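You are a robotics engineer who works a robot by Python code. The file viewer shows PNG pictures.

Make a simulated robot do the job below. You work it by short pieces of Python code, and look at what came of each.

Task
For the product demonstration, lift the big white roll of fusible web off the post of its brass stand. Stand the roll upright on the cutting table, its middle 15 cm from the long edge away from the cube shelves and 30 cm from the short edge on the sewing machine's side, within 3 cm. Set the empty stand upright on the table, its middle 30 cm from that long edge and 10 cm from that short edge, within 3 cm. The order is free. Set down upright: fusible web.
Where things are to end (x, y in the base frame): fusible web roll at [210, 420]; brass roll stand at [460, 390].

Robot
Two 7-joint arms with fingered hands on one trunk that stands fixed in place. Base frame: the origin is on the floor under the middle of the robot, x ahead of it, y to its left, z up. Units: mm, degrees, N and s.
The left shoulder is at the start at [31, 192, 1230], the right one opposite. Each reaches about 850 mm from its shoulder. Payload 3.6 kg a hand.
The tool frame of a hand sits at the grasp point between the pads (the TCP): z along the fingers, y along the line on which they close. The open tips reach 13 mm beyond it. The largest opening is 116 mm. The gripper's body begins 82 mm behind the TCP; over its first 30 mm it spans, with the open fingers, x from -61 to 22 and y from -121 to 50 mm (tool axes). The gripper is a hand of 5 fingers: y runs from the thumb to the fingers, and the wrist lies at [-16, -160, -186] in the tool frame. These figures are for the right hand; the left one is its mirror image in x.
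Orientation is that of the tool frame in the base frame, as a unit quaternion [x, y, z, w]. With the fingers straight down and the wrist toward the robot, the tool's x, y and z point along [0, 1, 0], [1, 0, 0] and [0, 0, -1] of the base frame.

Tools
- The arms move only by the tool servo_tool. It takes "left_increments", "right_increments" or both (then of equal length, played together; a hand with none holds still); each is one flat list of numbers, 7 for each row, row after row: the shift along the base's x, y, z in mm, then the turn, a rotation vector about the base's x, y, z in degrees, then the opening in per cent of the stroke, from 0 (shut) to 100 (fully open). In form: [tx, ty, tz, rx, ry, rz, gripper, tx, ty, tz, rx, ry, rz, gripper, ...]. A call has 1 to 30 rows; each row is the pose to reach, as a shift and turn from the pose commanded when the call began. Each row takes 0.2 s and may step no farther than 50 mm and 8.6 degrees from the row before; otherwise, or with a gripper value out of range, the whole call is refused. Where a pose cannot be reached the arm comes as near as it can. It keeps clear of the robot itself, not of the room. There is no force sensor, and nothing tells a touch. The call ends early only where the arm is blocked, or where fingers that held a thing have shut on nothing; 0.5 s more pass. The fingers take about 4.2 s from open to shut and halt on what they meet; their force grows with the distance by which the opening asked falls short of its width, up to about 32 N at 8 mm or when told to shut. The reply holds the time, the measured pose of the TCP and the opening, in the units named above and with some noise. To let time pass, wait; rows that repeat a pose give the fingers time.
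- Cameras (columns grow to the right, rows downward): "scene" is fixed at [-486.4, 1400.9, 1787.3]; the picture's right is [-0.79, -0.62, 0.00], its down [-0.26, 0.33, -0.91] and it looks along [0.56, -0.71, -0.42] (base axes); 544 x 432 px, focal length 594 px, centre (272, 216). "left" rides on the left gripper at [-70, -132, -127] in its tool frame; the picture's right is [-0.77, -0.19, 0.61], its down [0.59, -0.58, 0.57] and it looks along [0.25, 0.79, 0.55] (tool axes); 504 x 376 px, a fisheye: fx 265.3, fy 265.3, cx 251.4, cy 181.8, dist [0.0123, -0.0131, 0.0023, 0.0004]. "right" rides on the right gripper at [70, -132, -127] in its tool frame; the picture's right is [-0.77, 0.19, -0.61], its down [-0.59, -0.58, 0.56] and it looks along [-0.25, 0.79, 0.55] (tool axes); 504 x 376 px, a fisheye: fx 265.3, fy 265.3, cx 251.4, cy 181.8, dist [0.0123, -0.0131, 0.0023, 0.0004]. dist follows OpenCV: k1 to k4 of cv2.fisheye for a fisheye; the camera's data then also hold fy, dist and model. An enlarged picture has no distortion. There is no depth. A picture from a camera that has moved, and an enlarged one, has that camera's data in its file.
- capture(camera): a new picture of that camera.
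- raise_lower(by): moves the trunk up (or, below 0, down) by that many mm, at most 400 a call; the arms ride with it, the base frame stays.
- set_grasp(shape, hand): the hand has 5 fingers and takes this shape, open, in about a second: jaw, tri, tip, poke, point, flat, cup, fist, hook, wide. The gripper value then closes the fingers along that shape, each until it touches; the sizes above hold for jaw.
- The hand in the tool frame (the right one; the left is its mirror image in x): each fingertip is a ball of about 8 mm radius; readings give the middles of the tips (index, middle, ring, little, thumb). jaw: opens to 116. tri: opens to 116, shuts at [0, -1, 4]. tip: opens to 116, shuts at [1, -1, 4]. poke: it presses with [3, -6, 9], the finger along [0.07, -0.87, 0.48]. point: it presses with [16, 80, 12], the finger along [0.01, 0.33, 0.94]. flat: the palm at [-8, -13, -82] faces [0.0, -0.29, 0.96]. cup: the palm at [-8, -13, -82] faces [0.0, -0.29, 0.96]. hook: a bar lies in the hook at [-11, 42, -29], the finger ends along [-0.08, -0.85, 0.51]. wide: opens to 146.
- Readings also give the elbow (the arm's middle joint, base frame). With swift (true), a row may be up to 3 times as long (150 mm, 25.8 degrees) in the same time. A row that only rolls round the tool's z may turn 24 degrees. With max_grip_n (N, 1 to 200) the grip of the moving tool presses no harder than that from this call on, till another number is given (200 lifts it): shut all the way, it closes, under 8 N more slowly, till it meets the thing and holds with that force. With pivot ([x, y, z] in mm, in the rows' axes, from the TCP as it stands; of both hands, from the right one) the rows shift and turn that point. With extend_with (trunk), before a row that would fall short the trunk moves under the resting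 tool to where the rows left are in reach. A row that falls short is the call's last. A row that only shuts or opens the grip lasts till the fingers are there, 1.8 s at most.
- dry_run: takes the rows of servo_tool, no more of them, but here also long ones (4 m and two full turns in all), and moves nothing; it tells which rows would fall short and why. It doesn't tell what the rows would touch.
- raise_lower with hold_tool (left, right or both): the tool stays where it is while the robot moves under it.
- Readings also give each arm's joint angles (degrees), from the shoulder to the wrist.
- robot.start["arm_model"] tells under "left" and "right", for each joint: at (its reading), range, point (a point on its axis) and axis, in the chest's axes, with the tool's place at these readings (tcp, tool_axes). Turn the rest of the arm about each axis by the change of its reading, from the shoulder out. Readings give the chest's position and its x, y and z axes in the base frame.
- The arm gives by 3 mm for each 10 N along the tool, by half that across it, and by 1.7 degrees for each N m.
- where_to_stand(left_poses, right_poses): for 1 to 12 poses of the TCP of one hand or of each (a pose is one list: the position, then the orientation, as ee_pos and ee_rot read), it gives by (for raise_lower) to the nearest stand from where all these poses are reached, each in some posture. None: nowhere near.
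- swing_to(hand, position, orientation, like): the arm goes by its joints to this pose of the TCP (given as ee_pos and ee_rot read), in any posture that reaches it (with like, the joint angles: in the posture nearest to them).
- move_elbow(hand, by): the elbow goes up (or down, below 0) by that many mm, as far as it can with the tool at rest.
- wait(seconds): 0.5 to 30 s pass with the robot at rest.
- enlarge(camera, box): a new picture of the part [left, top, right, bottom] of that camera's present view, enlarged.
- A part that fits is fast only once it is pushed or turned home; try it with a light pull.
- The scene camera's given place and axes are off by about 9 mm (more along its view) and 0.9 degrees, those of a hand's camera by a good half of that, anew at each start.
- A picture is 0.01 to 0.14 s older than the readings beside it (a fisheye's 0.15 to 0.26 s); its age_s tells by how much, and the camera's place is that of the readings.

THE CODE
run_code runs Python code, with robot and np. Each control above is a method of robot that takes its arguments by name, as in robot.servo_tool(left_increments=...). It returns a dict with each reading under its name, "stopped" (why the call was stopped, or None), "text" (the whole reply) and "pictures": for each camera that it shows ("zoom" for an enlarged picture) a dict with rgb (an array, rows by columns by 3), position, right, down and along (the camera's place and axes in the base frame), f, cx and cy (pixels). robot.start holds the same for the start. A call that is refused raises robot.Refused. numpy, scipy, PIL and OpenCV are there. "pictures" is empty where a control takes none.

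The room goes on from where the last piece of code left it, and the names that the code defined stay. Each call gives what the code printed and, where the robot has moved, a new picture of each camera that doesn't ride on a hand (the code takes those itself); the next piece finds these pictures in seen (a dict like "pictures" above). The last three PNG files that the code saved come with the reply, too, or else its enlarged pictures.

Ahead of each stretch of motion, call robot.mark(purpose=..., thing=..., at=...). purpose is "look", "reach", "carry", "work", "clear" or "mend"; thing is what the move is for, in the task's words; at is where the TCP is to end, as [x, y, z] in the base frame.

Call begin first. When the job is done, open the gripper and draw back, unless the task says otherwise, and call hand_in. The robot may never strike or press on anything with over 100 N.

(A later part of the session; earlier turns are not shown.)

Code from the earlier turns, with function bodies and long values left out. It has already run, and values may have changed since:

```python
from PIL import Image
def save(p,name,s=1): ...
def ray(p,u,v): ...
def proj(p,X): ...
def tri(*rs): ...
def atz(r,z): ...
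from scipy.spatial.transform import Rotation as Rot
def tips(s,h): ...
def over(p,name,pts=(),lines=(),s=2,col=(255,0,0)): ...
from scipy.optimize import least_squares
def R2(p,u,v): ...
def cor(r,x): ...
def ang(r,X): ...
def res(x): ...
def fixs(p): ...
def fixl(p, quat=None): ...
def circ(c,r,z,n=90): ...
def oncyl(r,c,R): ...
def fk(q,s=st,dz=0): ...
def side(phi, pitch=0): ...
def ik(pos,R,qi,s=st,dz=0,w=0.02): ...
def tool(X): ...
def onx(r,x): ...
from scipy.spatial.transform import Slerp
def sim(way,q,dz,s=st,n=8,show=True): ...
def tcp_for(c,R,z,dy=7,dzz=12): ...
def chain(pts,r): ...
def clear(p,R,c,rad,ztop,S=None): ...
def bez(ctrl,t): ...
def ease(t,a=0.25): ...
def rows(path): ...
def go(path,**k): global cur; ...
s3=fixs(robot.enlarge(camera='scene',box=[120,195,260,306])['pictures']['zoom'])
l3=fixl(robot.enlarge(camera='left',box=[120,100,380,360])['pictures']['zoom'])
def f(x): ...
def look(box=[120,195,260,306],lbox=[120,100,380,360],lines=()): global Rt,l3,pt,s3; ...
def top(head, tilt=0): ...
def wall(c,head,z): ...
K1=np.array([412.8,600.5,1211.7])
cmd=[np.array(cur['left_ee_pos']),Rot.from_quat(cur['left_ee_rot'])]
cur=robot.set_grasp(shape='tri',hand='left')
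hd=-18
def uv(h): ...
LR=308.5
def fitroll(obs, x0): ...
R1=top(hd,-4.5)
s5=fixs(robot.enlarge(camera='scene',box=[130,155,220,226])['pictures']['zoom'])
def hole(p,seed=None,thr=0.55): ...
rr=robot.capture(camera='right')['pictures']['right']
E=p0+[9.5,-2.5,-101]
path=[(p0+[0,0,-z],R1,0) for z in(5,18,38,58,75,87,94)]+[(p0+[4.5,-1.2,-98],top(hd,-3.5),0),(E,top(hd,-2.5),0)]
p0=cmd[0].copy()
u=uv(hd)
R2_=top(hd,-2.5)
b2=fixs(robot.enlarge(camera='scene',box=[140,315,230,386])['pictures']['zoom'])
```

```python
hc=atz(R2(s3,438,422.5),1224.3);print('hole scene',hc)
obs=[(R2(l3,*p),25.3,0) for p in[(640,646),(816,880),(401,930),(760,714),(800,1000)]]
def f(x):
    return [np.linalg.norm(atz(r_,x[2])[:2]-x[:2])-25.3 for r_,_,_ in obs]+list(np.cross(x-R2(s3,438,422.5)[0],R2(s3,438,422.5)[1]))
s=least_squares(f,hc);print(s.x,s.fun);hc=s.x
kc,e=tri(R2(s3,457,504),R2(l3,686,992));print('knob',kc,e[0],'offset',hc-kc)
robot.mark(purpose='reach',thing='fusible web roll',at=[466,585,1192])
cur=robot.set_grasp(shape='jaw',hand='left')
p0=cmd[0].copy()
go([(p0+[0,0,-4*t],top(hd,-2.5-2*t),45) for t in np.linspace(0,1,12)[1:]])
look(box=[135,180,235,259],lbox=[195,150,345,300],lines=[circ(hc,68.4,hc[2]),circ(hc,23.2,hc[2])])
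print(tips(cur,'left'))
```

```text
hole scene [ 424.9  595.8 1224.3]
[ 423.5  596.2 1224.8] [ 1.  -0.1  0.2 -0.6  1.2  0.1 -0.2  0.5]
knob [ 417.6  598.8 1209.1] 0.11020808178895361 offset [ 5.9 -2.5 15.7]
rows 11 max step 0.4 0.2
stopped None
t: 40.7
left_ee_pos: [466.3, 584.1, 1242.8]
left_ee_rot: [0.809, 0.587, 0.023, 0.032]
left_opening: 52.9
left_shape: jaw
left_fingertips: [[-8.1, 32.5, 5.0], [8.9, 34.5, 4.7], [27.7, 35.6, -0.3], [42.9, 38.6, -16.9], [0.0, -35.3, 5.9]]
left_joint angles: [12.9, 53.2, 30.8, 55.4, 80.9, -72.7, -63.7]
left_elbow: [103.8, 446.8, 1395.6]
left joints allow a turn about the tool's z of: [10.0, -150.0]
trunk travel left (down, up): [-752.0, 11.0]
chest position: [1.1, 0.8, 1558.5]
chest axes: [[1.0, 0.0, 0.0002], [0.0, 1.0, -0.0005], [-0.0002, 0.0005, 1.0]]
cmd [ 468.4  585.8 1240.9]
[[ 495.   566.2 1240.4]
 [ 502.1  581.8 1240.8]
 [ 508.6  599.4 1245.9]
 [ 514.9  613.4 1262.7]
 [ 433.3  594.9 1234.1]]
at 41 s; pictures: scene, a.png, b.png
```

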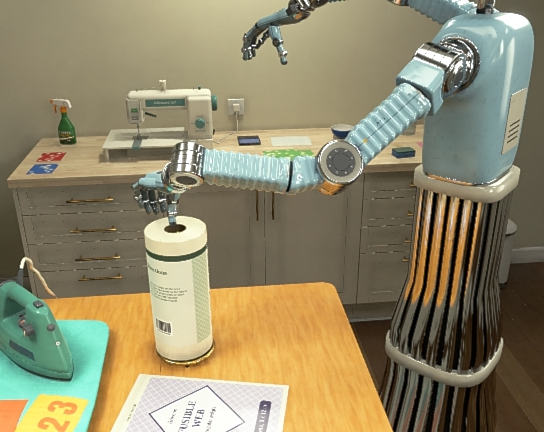

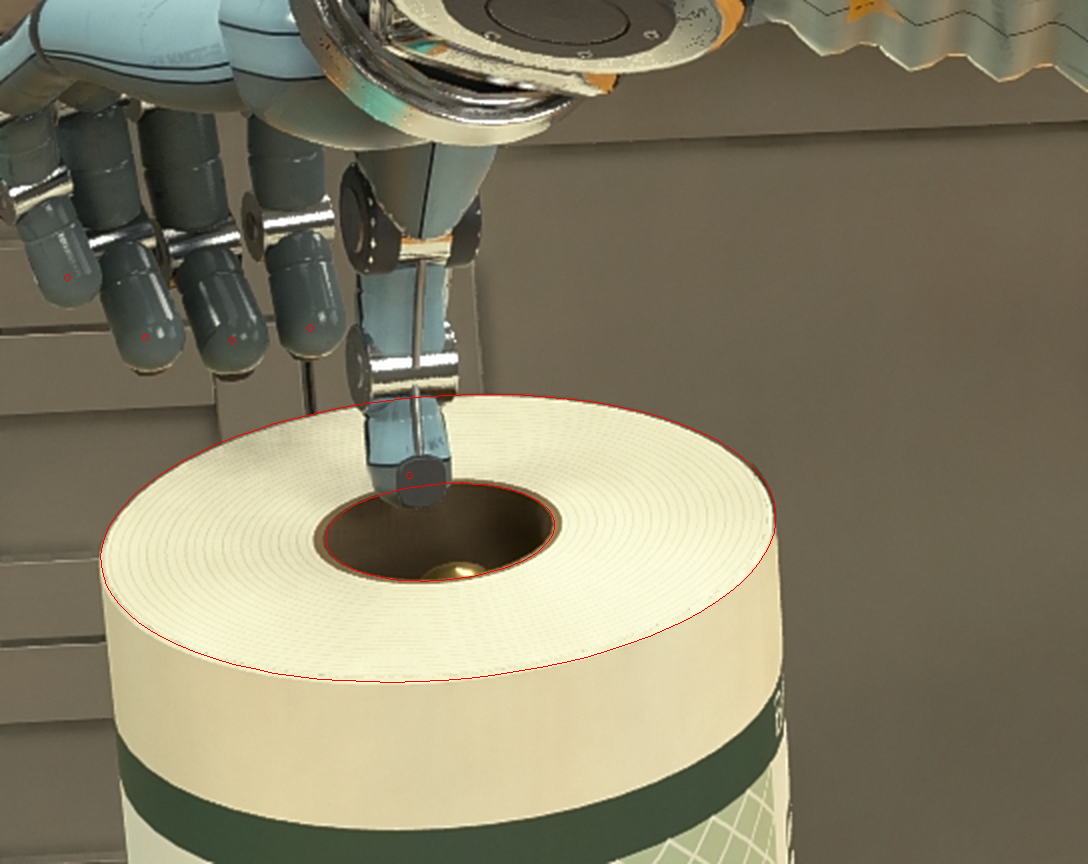

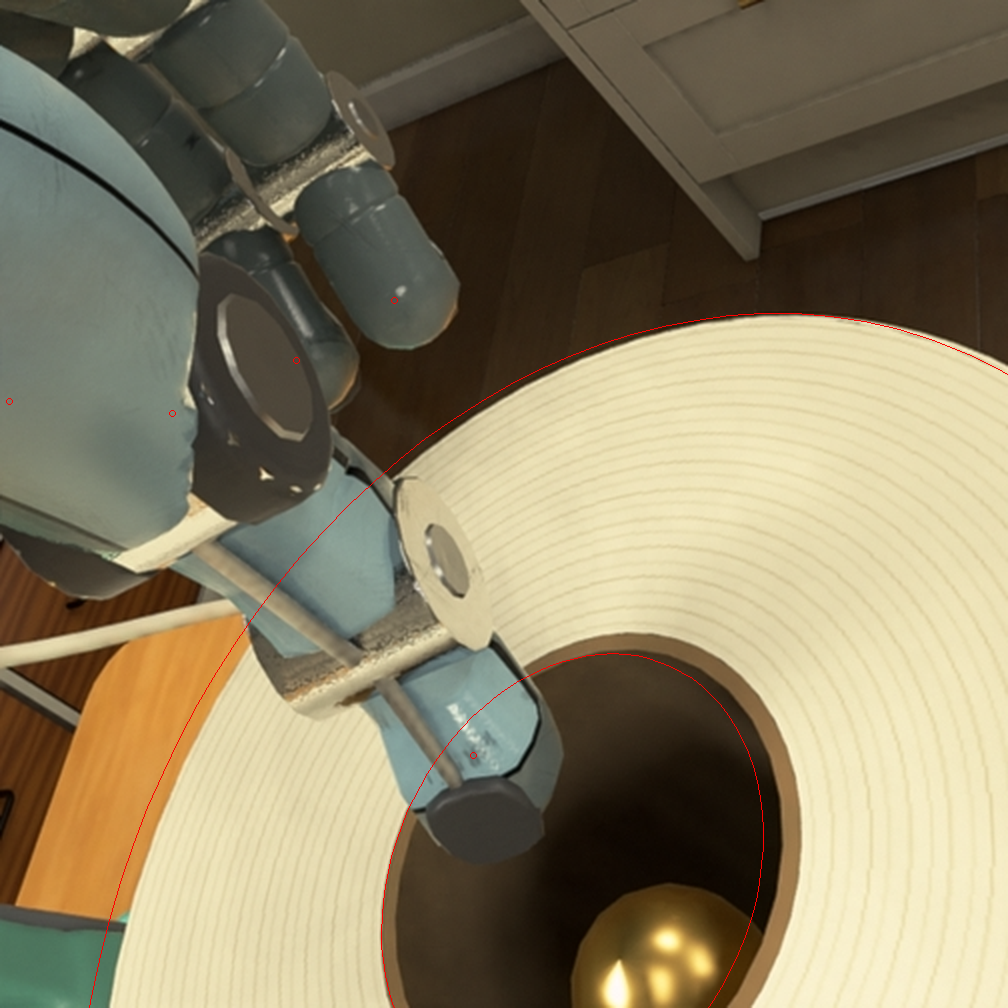

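```python
off=np.array(cur['left_ee_pos'])-cmd[0];C2=np.array([423.5,595.5,0])
IPt=np.array([-0.5,-31,-17.])
def ins(zip_,tl,rad):
    R=top(hd,tl);return (C2+rad*uv(-13)+[0,0,zip_]-R.apply(IPt)-off,R,45)
path=[ins(1254,-5.5,13.8),ins(1249,-6,15.3),ins(1241,-6,15.3),ins(1232,-6,15),ins(1224,-5,14.5),ins(1217,-2,14.3),ins(1212,0.5,14.3),ins(1209.5,2,14.3)]
print(cmd[0],[p for p,_,_ in path])
robot.mark(purpose='reach',thing='fusible web roll',at=[float(v) for v in path[-1][0]])
go(path)
look(box=[135,190,235,269],lbox=[170,120,370,320],lines=[circ(hc,68.4,hc[2]),circ(hc,23.2,hc[2])])
print(tips(cur,'left'))
b3=fixs(robot.enlarge(camera='scene',box=[140,315,230,386])['pictures']['zoom'])
Image.fromarray(np.hstack([b2['rgb'],b3['rgb']]).astype(np.uint8)).save('c.png')
```

```text
[ 468.4  585.8 1240.9] [array([ 470.1,  584.5, 1238.2]), array([ 471.6,  584.1, 1233.5]), array([ 471.6,  584.1, 1225.5]), array([ 471.3,  584.2, 1216.5]), array([ 470.6,  584.4, 1207.9]), array([ 469.7,  584.7, 1199.2]), array([ 469. ,  584.9, 1192.9]), array([ 468.6,  585.1, 1189.6])]
rows 8 max step 9.0 3.0
stopped None
t: 42.7
left_ee_pos: [465.0, 583.3, 1190.4]
left_ee_rot: [0.811, 0.585, -0.008, -0.013]
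left_opening: 51.5
left_shape: jaw
left_fingertips: [[-7.7, 33.4, 4.9], [8.9, 34.5, 4.7], [27.7, 35.6, -0.3], [42.9, 38.6, -16.9], [-0.1, -33.5, 5.2]]
left_joint angles: [16.5, 52.1, 25.9, 47.9, 76.5, -70.6, -66.9]
left_elbow: [120.0, 440.8, 1396.8]
left joints allow a turn about the tool's z of: [10.0, -140.0]
trunk travel left (down, up): [-752.0, 11.0]
chest position: [0.2, 0.6, 1558.1]
chest axes: [[1.0, 0.0004, 0.0006], [-0.0004, 1.0, -0.0005], [-0.0006, 0.0005, 1.0]]
cmd [ 468.6  585.1 1189.6]
[[ 494.1  565.5 1184.5]
 [ 500.4  580.9 1184.7]
 [ 507.5  598.4 1189.7]
 [ 515.6  611.6 1206.2]
 [ 433.   593.8 1186.2]]
at 43 s; pictures: scene, a.png, b.png, c.png
```

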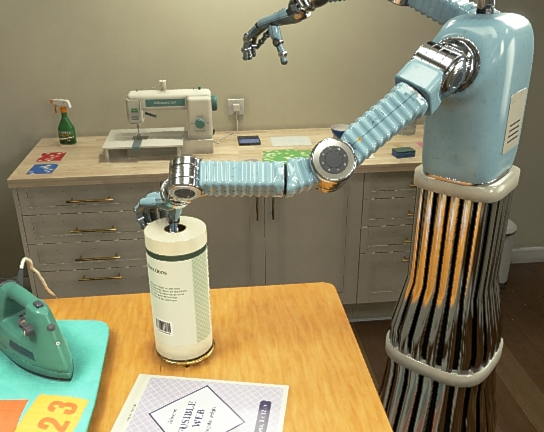

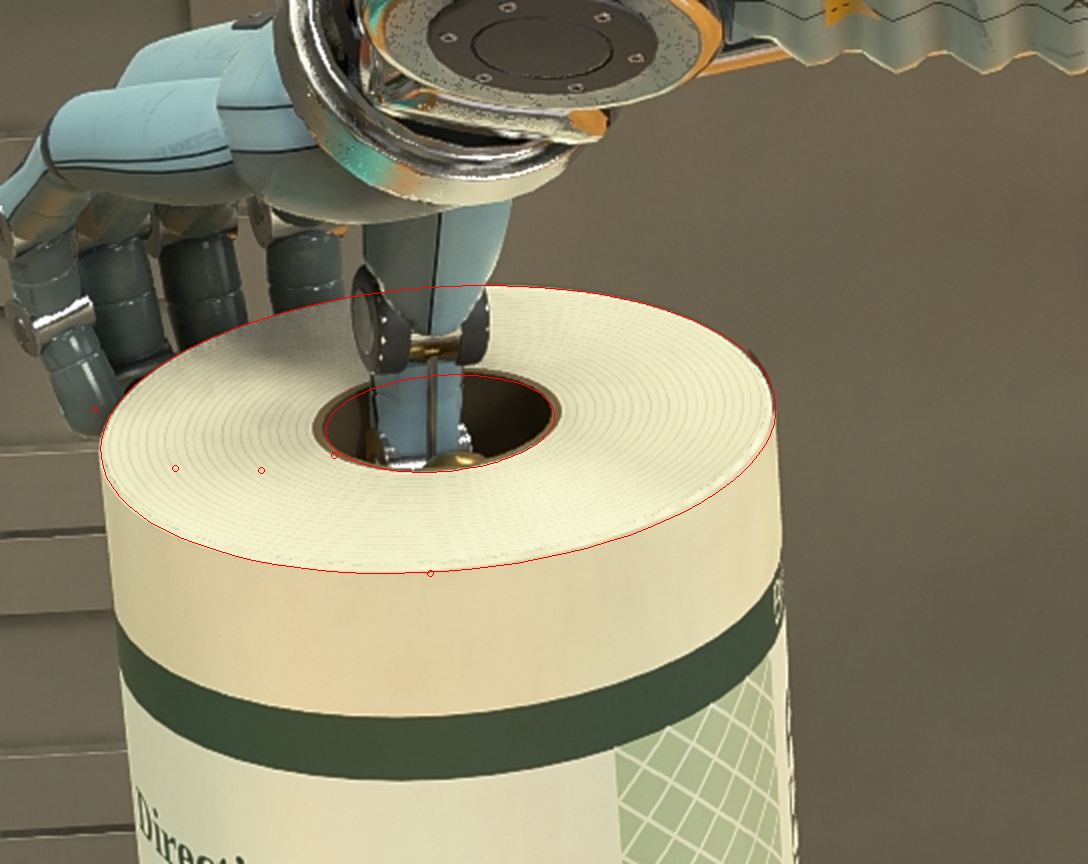

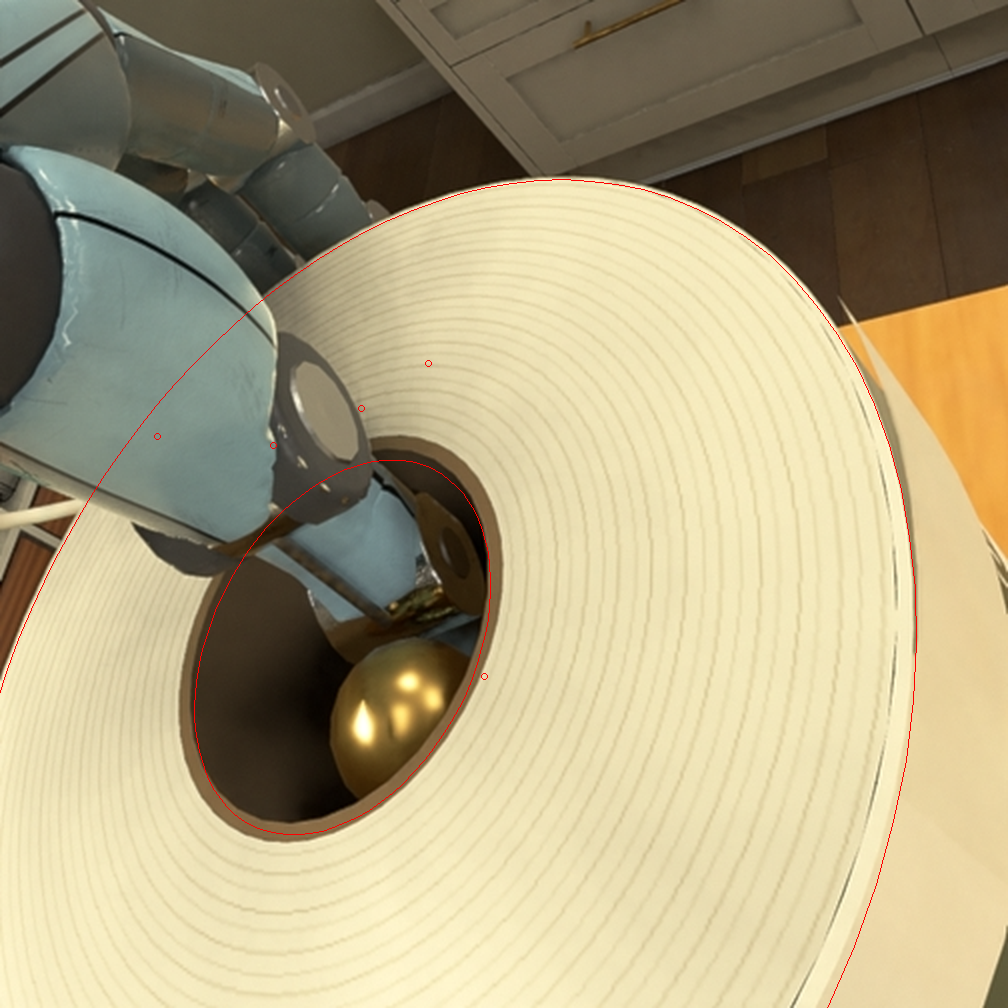

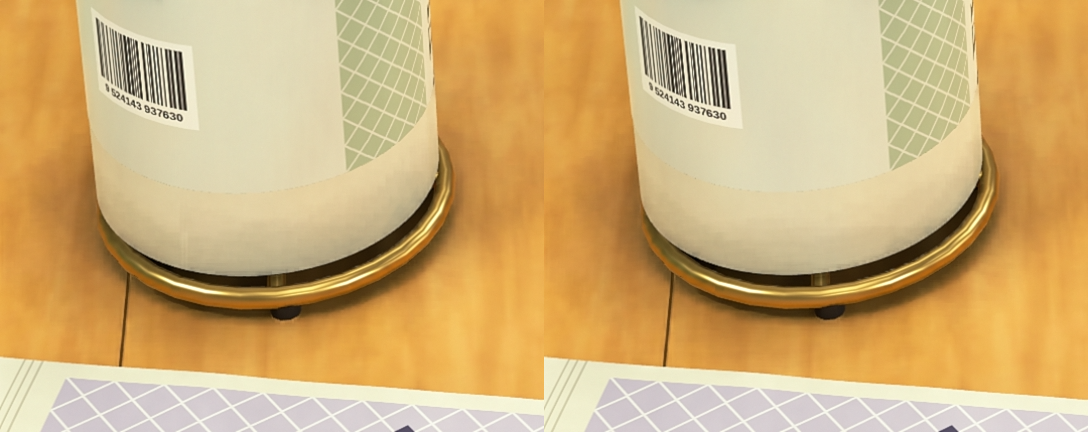

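```python
go([(cmd[0],cmd[1],0)])
look(box=[135,190,235,269],lbox=[170,120,370,320],lines=[circ(hc,68.4,hc[2]),circ(hc,23.2,hc[2])])
print(tips(cur,'left'));lg=l3;curg=cur;Wg=cmd[0].copy()
b3=fixs(robot.enlarge(camera='scene',box=[140,315,230,386])['pictures']['zoom'])
Image.fromarray(np.hstack([b2['rgb'],b3['rgb']]).astype(np.uint8)).save('c.png')
```

```text
rows 1 max step 0 0
stopped None
t: 43.8
left_ee_pos: [467.3, 582.4, 1191.1]
left_ee_rot: [0.811, 0.585, -0.001, -0.005]
left_opening: 36.1
left_shape: jaw
left_fingertips: [[-9.1, 32.1, 5.3], [10.2, 31.9, 4.8], [28.0, 27.9, -0.4], [42.6, 25.0, -17.5], [-1.1, -22.9, 4.7]]
left_joint angles: [16.1, 51.7, 26.7, 47.9, 77.3, -70.2, -67.9]
left_elbow: [122.3, 442.6, 1395.5]
left joints allow a turn about the tool's z of: [10.0, -140.0]
trunk travel left (down, up): [-752.0, 11.0]
chest position: [0.7, 0.5, 1558.1]
chest axes: [[1.0, -0.0008, 0.0003], [0.0008, 1.0, -0.0004], [-0.0003, 0.0004, 1.0]]
cmd [ 468.6  585.1 1189.6]
[[ 494.8  563.7 1185.5]
 [ 500.8  582.  1186. ]
 [ 502.6  600.2 1191.4]
 [ 504.6  614.8 1208.5]
 [ 445.2  588.6 1186.6]]
at 44 s; pictures: scene, a.png, b.png, c.png
```

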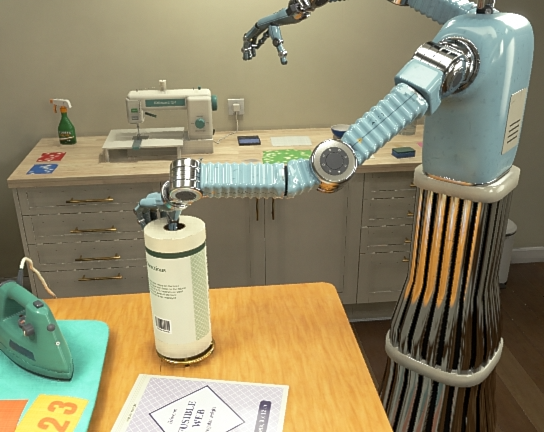

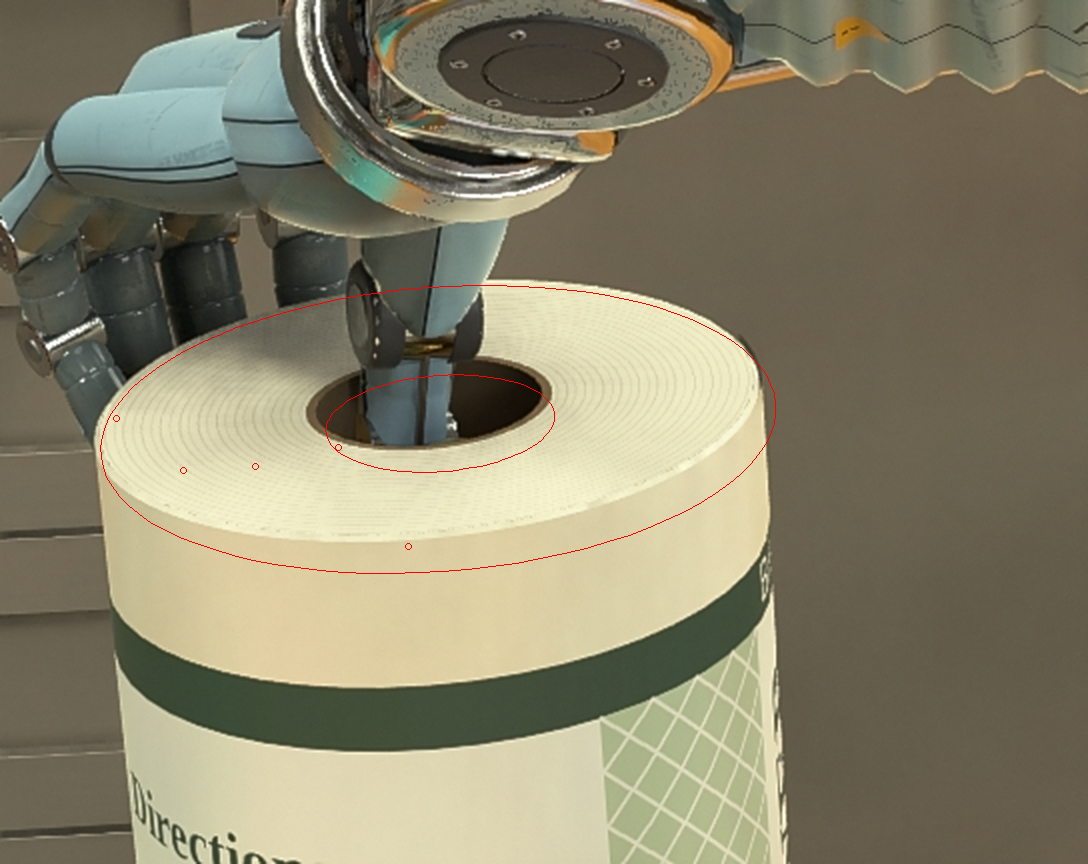

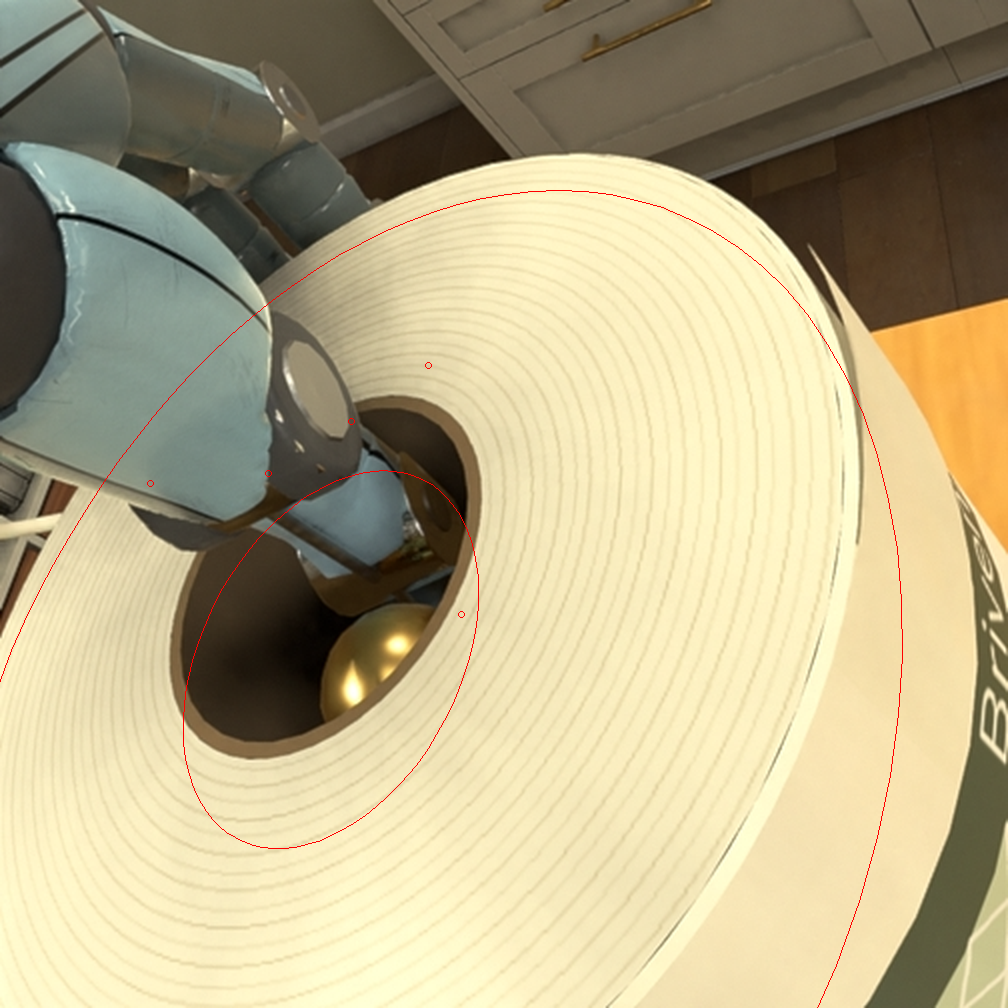

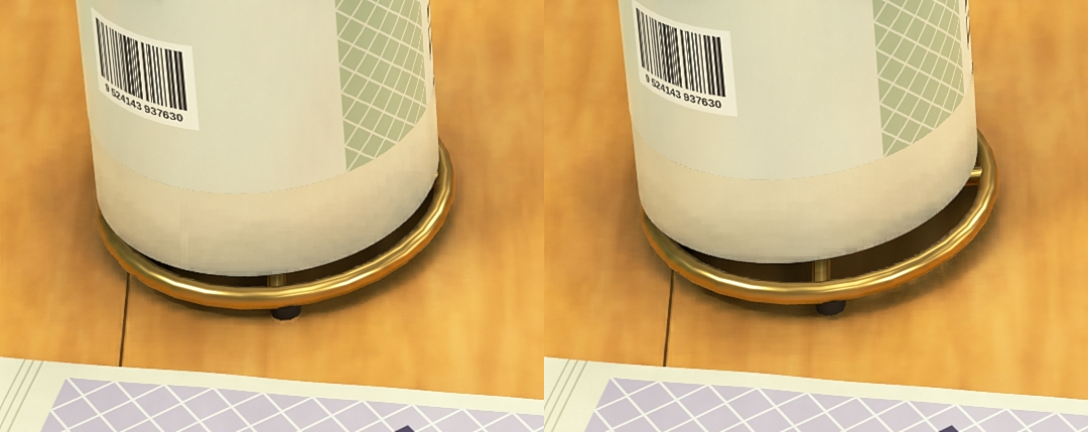

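```python
robot.mark(purpose='carry',thing='fusible web roll',at=[251,406,1175])
sh=np.array([-10,3.5,0]);Rg=cmd[1]
go([(Wg+[0,0,z]+sh*k,Rg,0) for z,k in((3,0.15),(11,0.4),(24,.7),(38,1),(45,1))])
K2=np.array([415,599.5,1211])
look(box=[135,180,235,259],lbox=[170,120,370,320],lines=[circ(K2,68.4,1269),circ(K2,23.2,1269)])
b2=fixs(robot.enlarge(camera='scene',box=[140,300,240,379])['pictures']['zoom'])
over(b2,'c.png',lines=[circ(K2,68.4,960)])
```

```text
rows 5 max step 14.4 0
stopped None
t: 45.3
left_ee_pos: [458.6, 587.2, 1234.6]
left_ee_rot: [0.81, 0.587, -0.004, -0.007]
left_opening: 36.1
left_shape: jaw
left_fingertips: [[-8.6, 32.0, 5.6], [10.2, 31.9, 4.8], [28.0, 26.7, 0.1], [42.6, 25.0, -17.5], [-1.1, -22.9, 4.7]]
left_joint angles: [12.9, 54.7, 28.4, 56.3, 77.7, -74.0, -60.5]
left_elbow: [99.7, 451.2, 1399.5]
left joints allow a turn about the tool's z of: [10.0, -140.0]
trunk travel left (down, up): [-752.0, 11.0]
chest position: [2.2, 2.6, 1558.2]
chest axes: [[1.0, 0.0001, -0.0007], [-0.0001, 1.0, -0.0017], [0.0007, 0.0017, 1.0]]
cmd [ 458.6  588.6 1234.6]
at 45 s; pictures: scene, a.png, b.png, c.png
```

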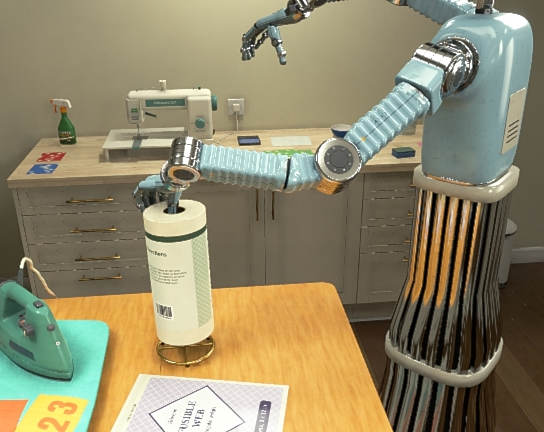

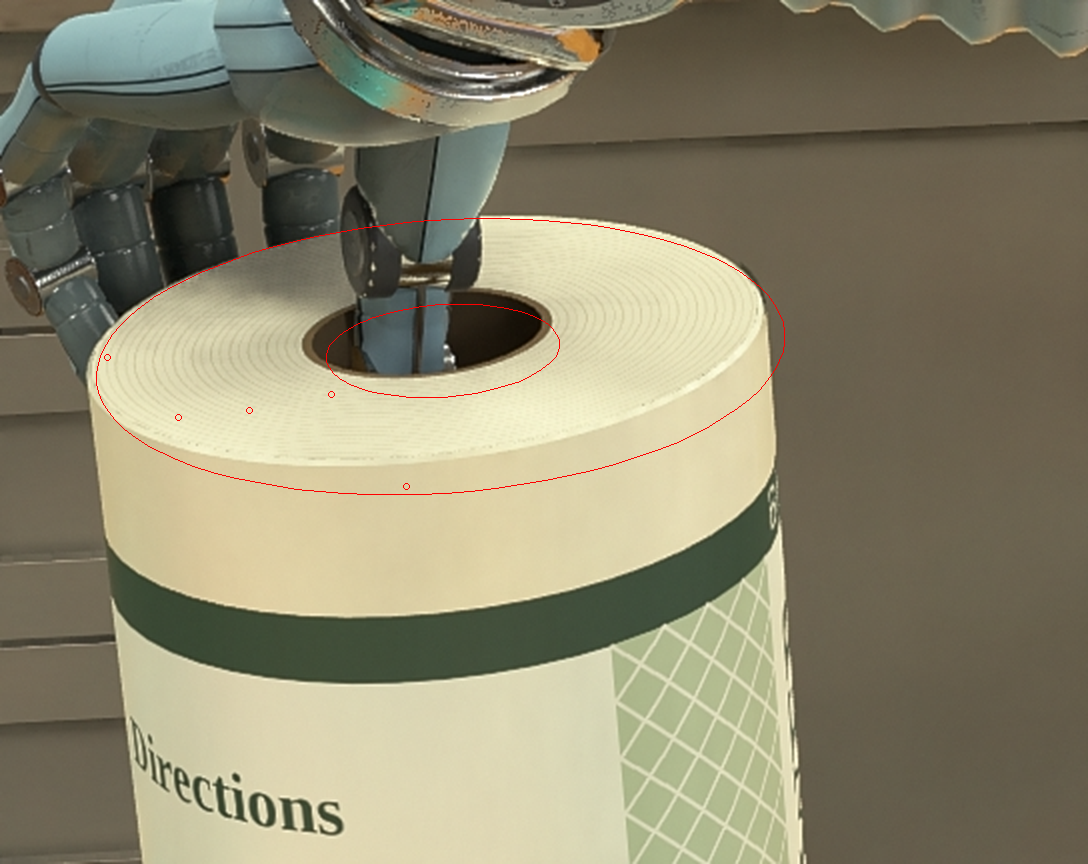

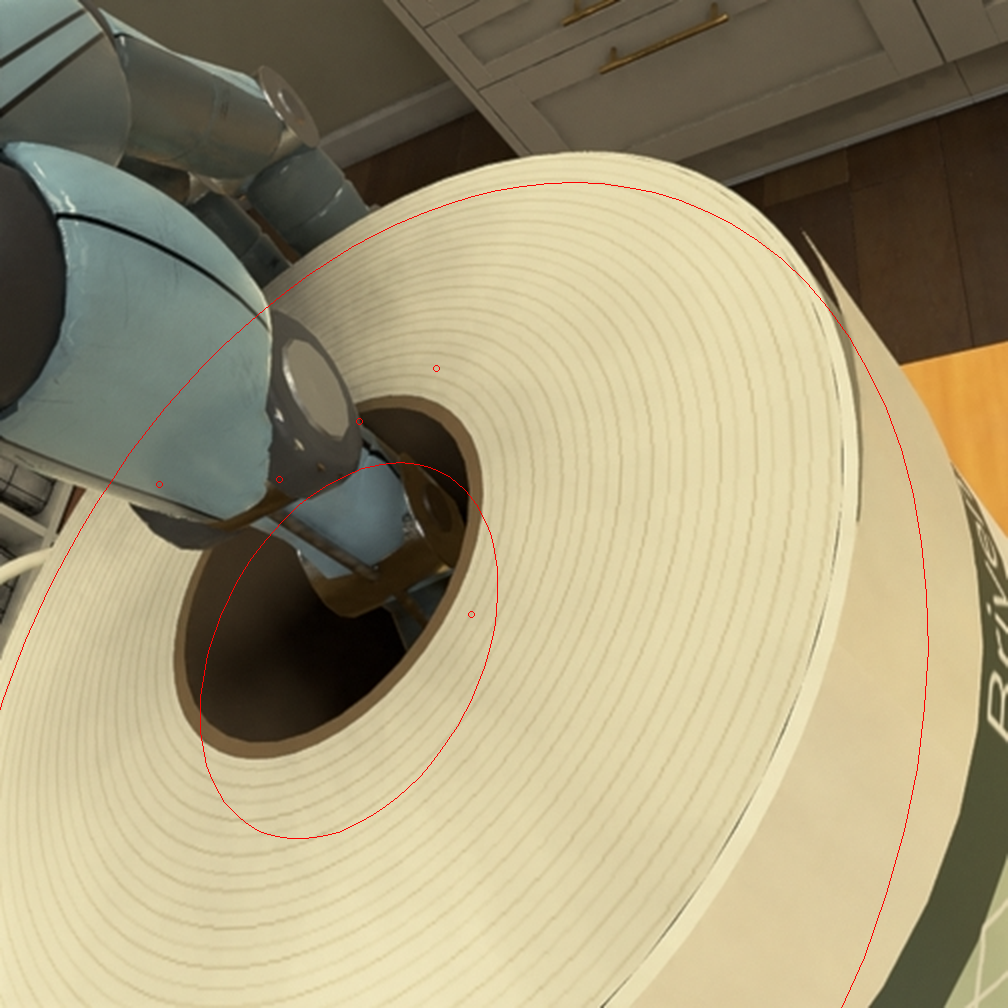

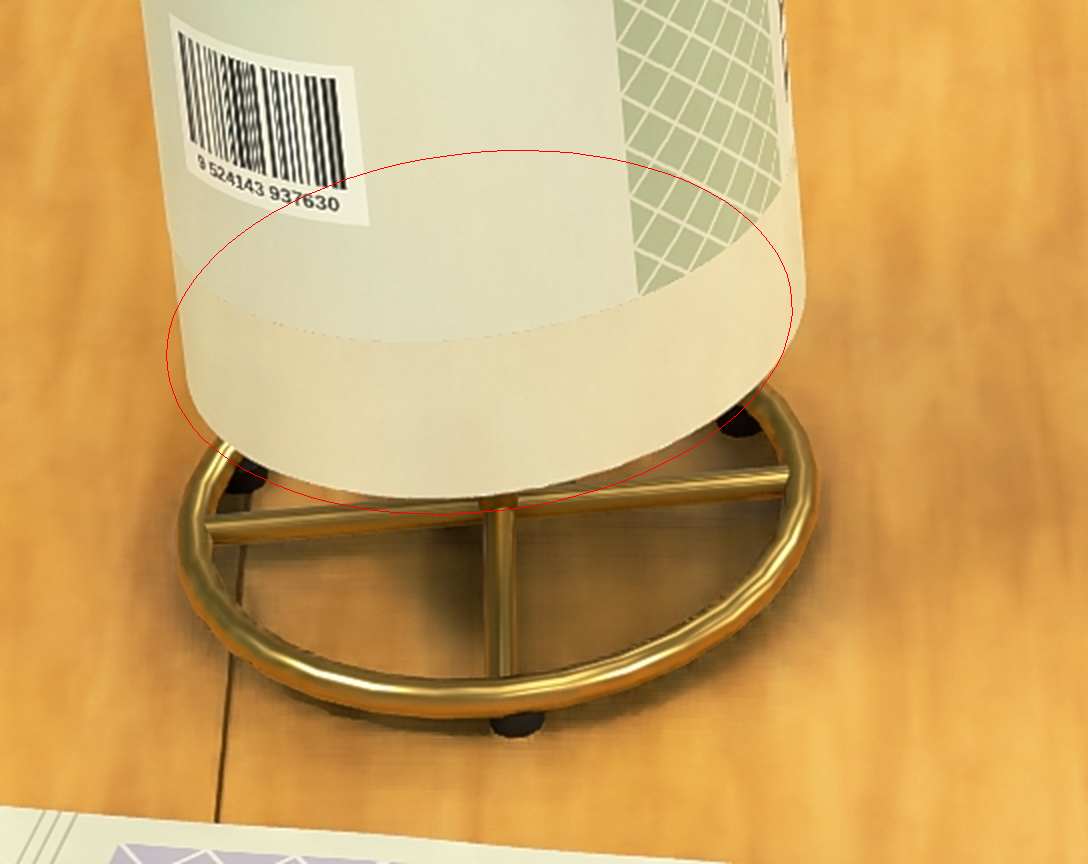

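```python
tc,ax=fitroll([(R2(s3,427,332),0,0),(R2(l3,331,572),0,0),(R2(b2,440,498),68.4,LR),(R2(b2,300,481),68.4,LR),(R2(b2,620,471),68.4,LR),(R2(b2,180,310),68,None),(R2(b2,803,250),68,None)],[413,600,1270])
print('post',atz(R2(b2,499,510),912))
p0=cmd[0].copy()
print(robot.dry_run(left_increments=rows([(p0+[0,0,290],top(hd,0),0),(np.array([350,500,1510.]),top(hd,0),0),(np.array([251,406,1400.]),top(hd,0),0),(np.array([251,406,1175.]),top(hd,0),0)]))['text'])
```

```text
top [ 423.5  596.  1269.3] bottom [413.5 596.1 961. ] lean 1.9 toward 179 rms 0.3 top in tool [ -2.5 -36.7 -34.1] axis in tool deg [-0.7 -0.9]
post [412.3 600.6 912. ]
rows 4 max step 290.0 2.0
every row is in reach
left fingertips at the last pose, as now bent (base frame): [[278.0, 387.0, 1172.0], [283.0, 404.0, 1172.0], [284.0, 423.0, 1177.0], [287.0, 437.0, 1194.0], [228.0, 411.0, 1172.0]]
at 45 s; pictures: scene
```

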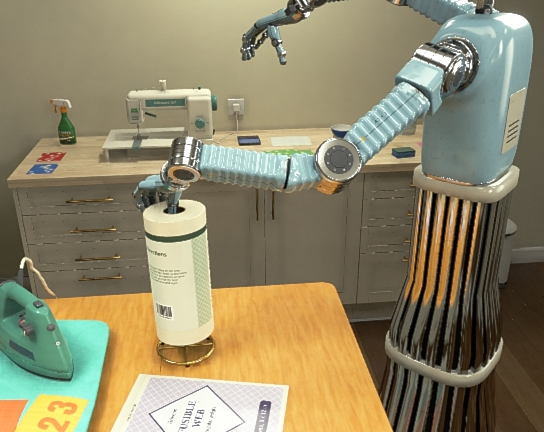

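```python
def align(a_,b_):
    v=np.cross(a_,b_);return Rot.from_rotvec(v/np.linalg.norm(v)*np.arcsin(np.linalg.norm(v)))
Rv=align(ax,np.array([0,0,-1.]))*Rg
sl=Slerp([0,1],Rot.concatenate([Rg,Rv]));lprev=l3
go([(p0+np.array([-5.5,2,0])*min(1,t*3)+[0,0,287*float(ease(t,.3))],sl(min(1,t*3)),0) for t in np.linspace(0,1,16)[1:]])
look(box=[60,80,300,380],lbox=[170,120,370,320],lines=[circ(K2,68.4,1556),circ(K2,68.4,1248)])
Image.fromarray(np.hstack([lprev['rgb'],l3['rgb']]).astype(np.uint8)).save('b.png')
b2=fixs(robot.enlarge(camera='scene',box=[125,190,225,269])['pictures']['zoom'])
over(b2,'c.png',lines=[circ(K2,68.4,1248)])
```

```text
rows 15 max step 27.3 0.4
stopped None
t: 48.8
left_ee_pos: [452.6, 592.5, 1522.1]
left_ee_rot: [0.809, 0.588, 0.002, -0.004]
left_opening: 35.6
left_shape: jaw
left_fingertips: [[-8.6, 32.0, 5.6], [10.6, 31.1, 4.5], [28.0, 26.7, 0.1], [42.6, 25.0, -17.5], [-1.1, -22.9, 4.7]]
left_joint angles: [33.6, 78.5, 24.3, 56.7, 82.4, -95.4, -41.2]
left_elbow: [125.8, 486.1, 1546.3]
left joints allow a turn about the tool's z of: [10.0, -100.0]
trunk travel left (down, up): [-752.0, 11.0]
chest position: [2.0, 3.0, 1558.2]
chest axes: [[1.0, 0.0, -0.0006], [0.0, 1.0, -0.0019], [0.0006, 0.0019, 1.0]]
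cmd [ 453.1  590.6 1521.6]
at 49 s; pictures: scene, a.png, b.png, c.png
```

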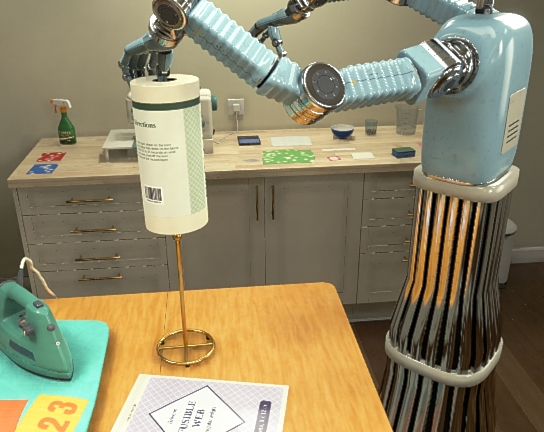

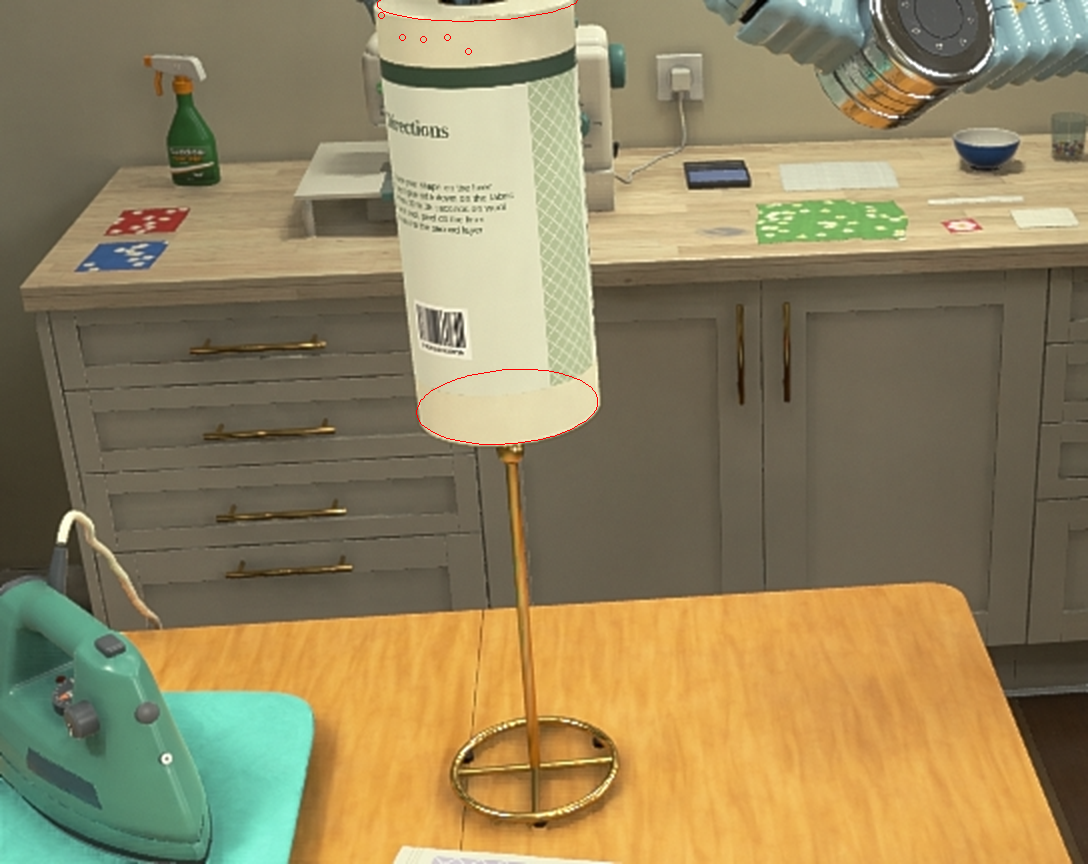

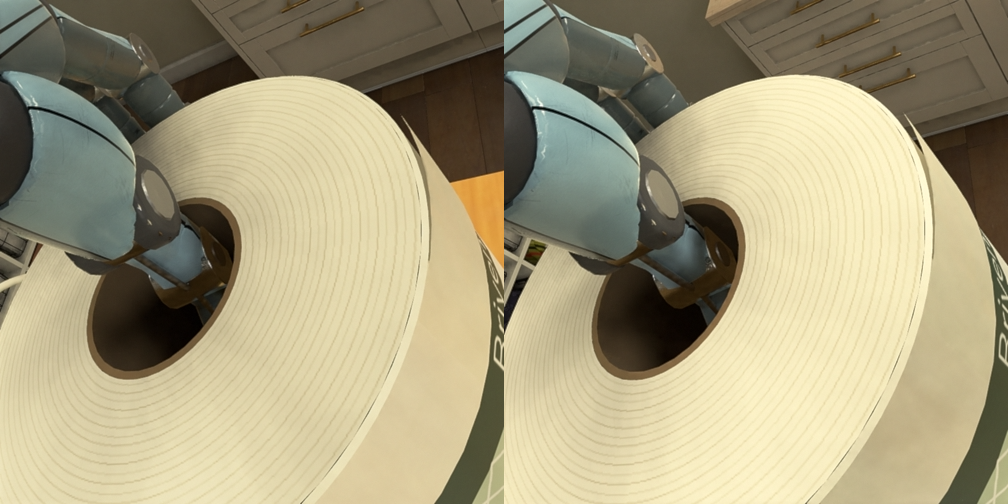

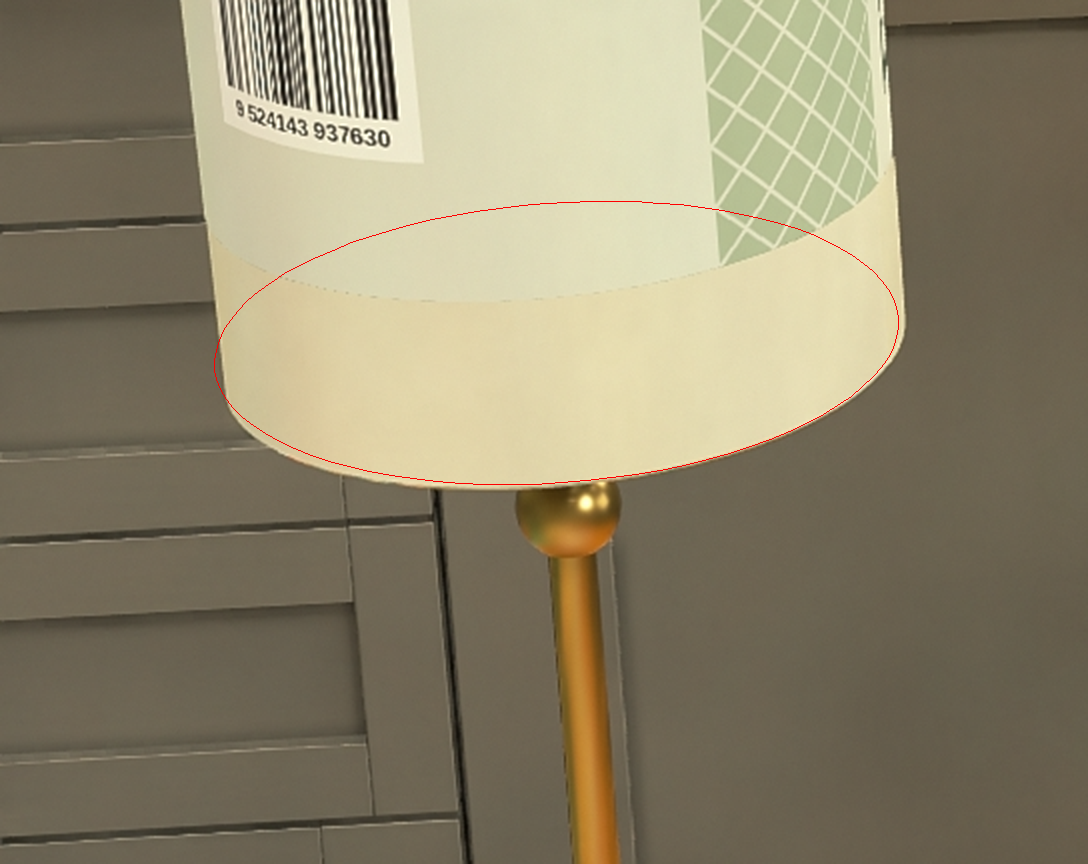

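```python
knob_ray=R2(b2,568,508);print('knob',atz(knob_ray,1211))
p0=cmd[0].copy();E=np.array([249.5,412.5,1195.])
robot.mark(purpose='carry',thing='fusible web roll',at=[249.5,412.5,1175])
ctrl=[p0,p0+(E-p0)*[.55,.55,0]+[0,0,12],np.array([E[0]+5,E[1]+4,1530]),np.array([E[0],E[1],1330]),E]
ts=np.linspace(0,1,400);PP=np.array([bez(ctrl,t) for t in ts]);sarc=np.r_[0,np.cumsum(np.linalg.norm(np.diff(PP,axis=0),axis=1))]
n=21
path=[(bez(ctrl,np.interp(float(ease(t,.28))*sarc[-1],sarc,ts)),Rv,0) for t in np.linspace(0,1,n+1)[1:]]
for p,_,_ in path:
    b_=p-[39,-7,274.6];dr=np.linalg.norm(b_[:2]-K2[:2])-68.5;dz=b_[2]-1211;print(p,round((np.hypot(dr,dz) if dr>0 and dz>0 else max(dr,dz))-11))
d=robot.dry_run(left_increments=rows(path));print(d['text'])
```

```text
knob [ 412.8  602.3 1211. ]
[ 450.9  588.7 1521.8] 25
[ 444.4  583.  1522.5] 26
[ 433.5  573.5 1523.5] 27
[ 418.3  560.1 1524.5] 28
[ 398.7  543.  1524.8] 29
[ 374.8  522.1 1522.9] 42
[ 349.7  500.  1516.8] 66
[ 325.8  479.1 1504.8] 93
[ 304.6  460.6 1485.8] 120
[ 287.6  445.7 1460.5] 142
[ 274.8  434.5 1431.1] 159
[ 265.6  426.5 1399.3] 172
[ 259.2  420.9 1366.4] 180
[ 254.9  417.1 1332.9] 186
[ 252.1  414.7 1299. ] 190
[ 250.6  413.4 1267.3] 192
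[ 249.9  412.8 1241.3] 192
[ 249.6  412.6 1221. ] 193
[ 249.5  412.5 1206.6] 193
[ 249.5  412.5 1197.9] 193
[ 249.5  412.5 1195. ] 193
rows 21 max step 34.0 0.0
every row is in reach
left fingertips at the last pose, as now bent (base frame): [[276.0, 393.0, 1192.0], [281.0, 411.0, 1192.0], [283.0, 429.0, 1197.0], [285.0, 444.0, 1214.0], [227.0, 418.0, 1192.0]]
at 49 s; pictures: scene
```

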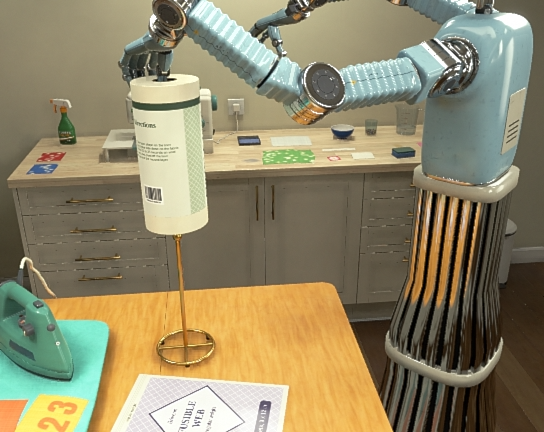

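```python
lprev=l3
go(path)
T1=np.array([210,420.])
look(box=[190,190,430,380],lbox=[170,120,370,320],lines=[circ(T1,68.4,1229),circ(T1,68.4,920.5)])
Image.fromarray(np.hstack([lprev['rgb'],l3['rgb']]).astype(np.uint8)).save('b.png')
b2=fixs(robot.enlarge(camera='scene',box=[140,310,230,381])['pictures']['zoom']);save(b2,'c.png',2)
```

```text
rows 21 max step 34.0 0.0
stopped None
t: 53.4
left_ee_pos: [247.4, 411.1, 1195.7]
left_ee_rot: [0.809, 0.588, 0.005, -0.005]
left_opening: 35.4
left_shape: jaw
left_fingertips: [[-8.6, 32.7, 5.2], [10.0, 31.8, 5.2], [28.0, 26.7, 0.1], [43.1, 24.3, -17.1], [0.4, -22.2, 5.2]]
left_joint angles: [-27.0, 17.2, 48.0, 121.7, 71.2, -81.4, -49.3]
left_elbow: [-112.1, 299.0, 1294.1]
left joints allow a turn about the tool's z of: [210.0, -40.0]
trunk travel left (down, up): [-752.0, 11.0]
chest position: [1.5, 2.0, 1558.8]
chest axes: [[1.0, 0.0, 0.0], [0.0, 1.0, -0.001], [0.0, 0.001, 1.0]]
cmd [ 249.5  412.5 1195. ]
at 53 s; pictures: scene, a.png, b.png, c.png
```

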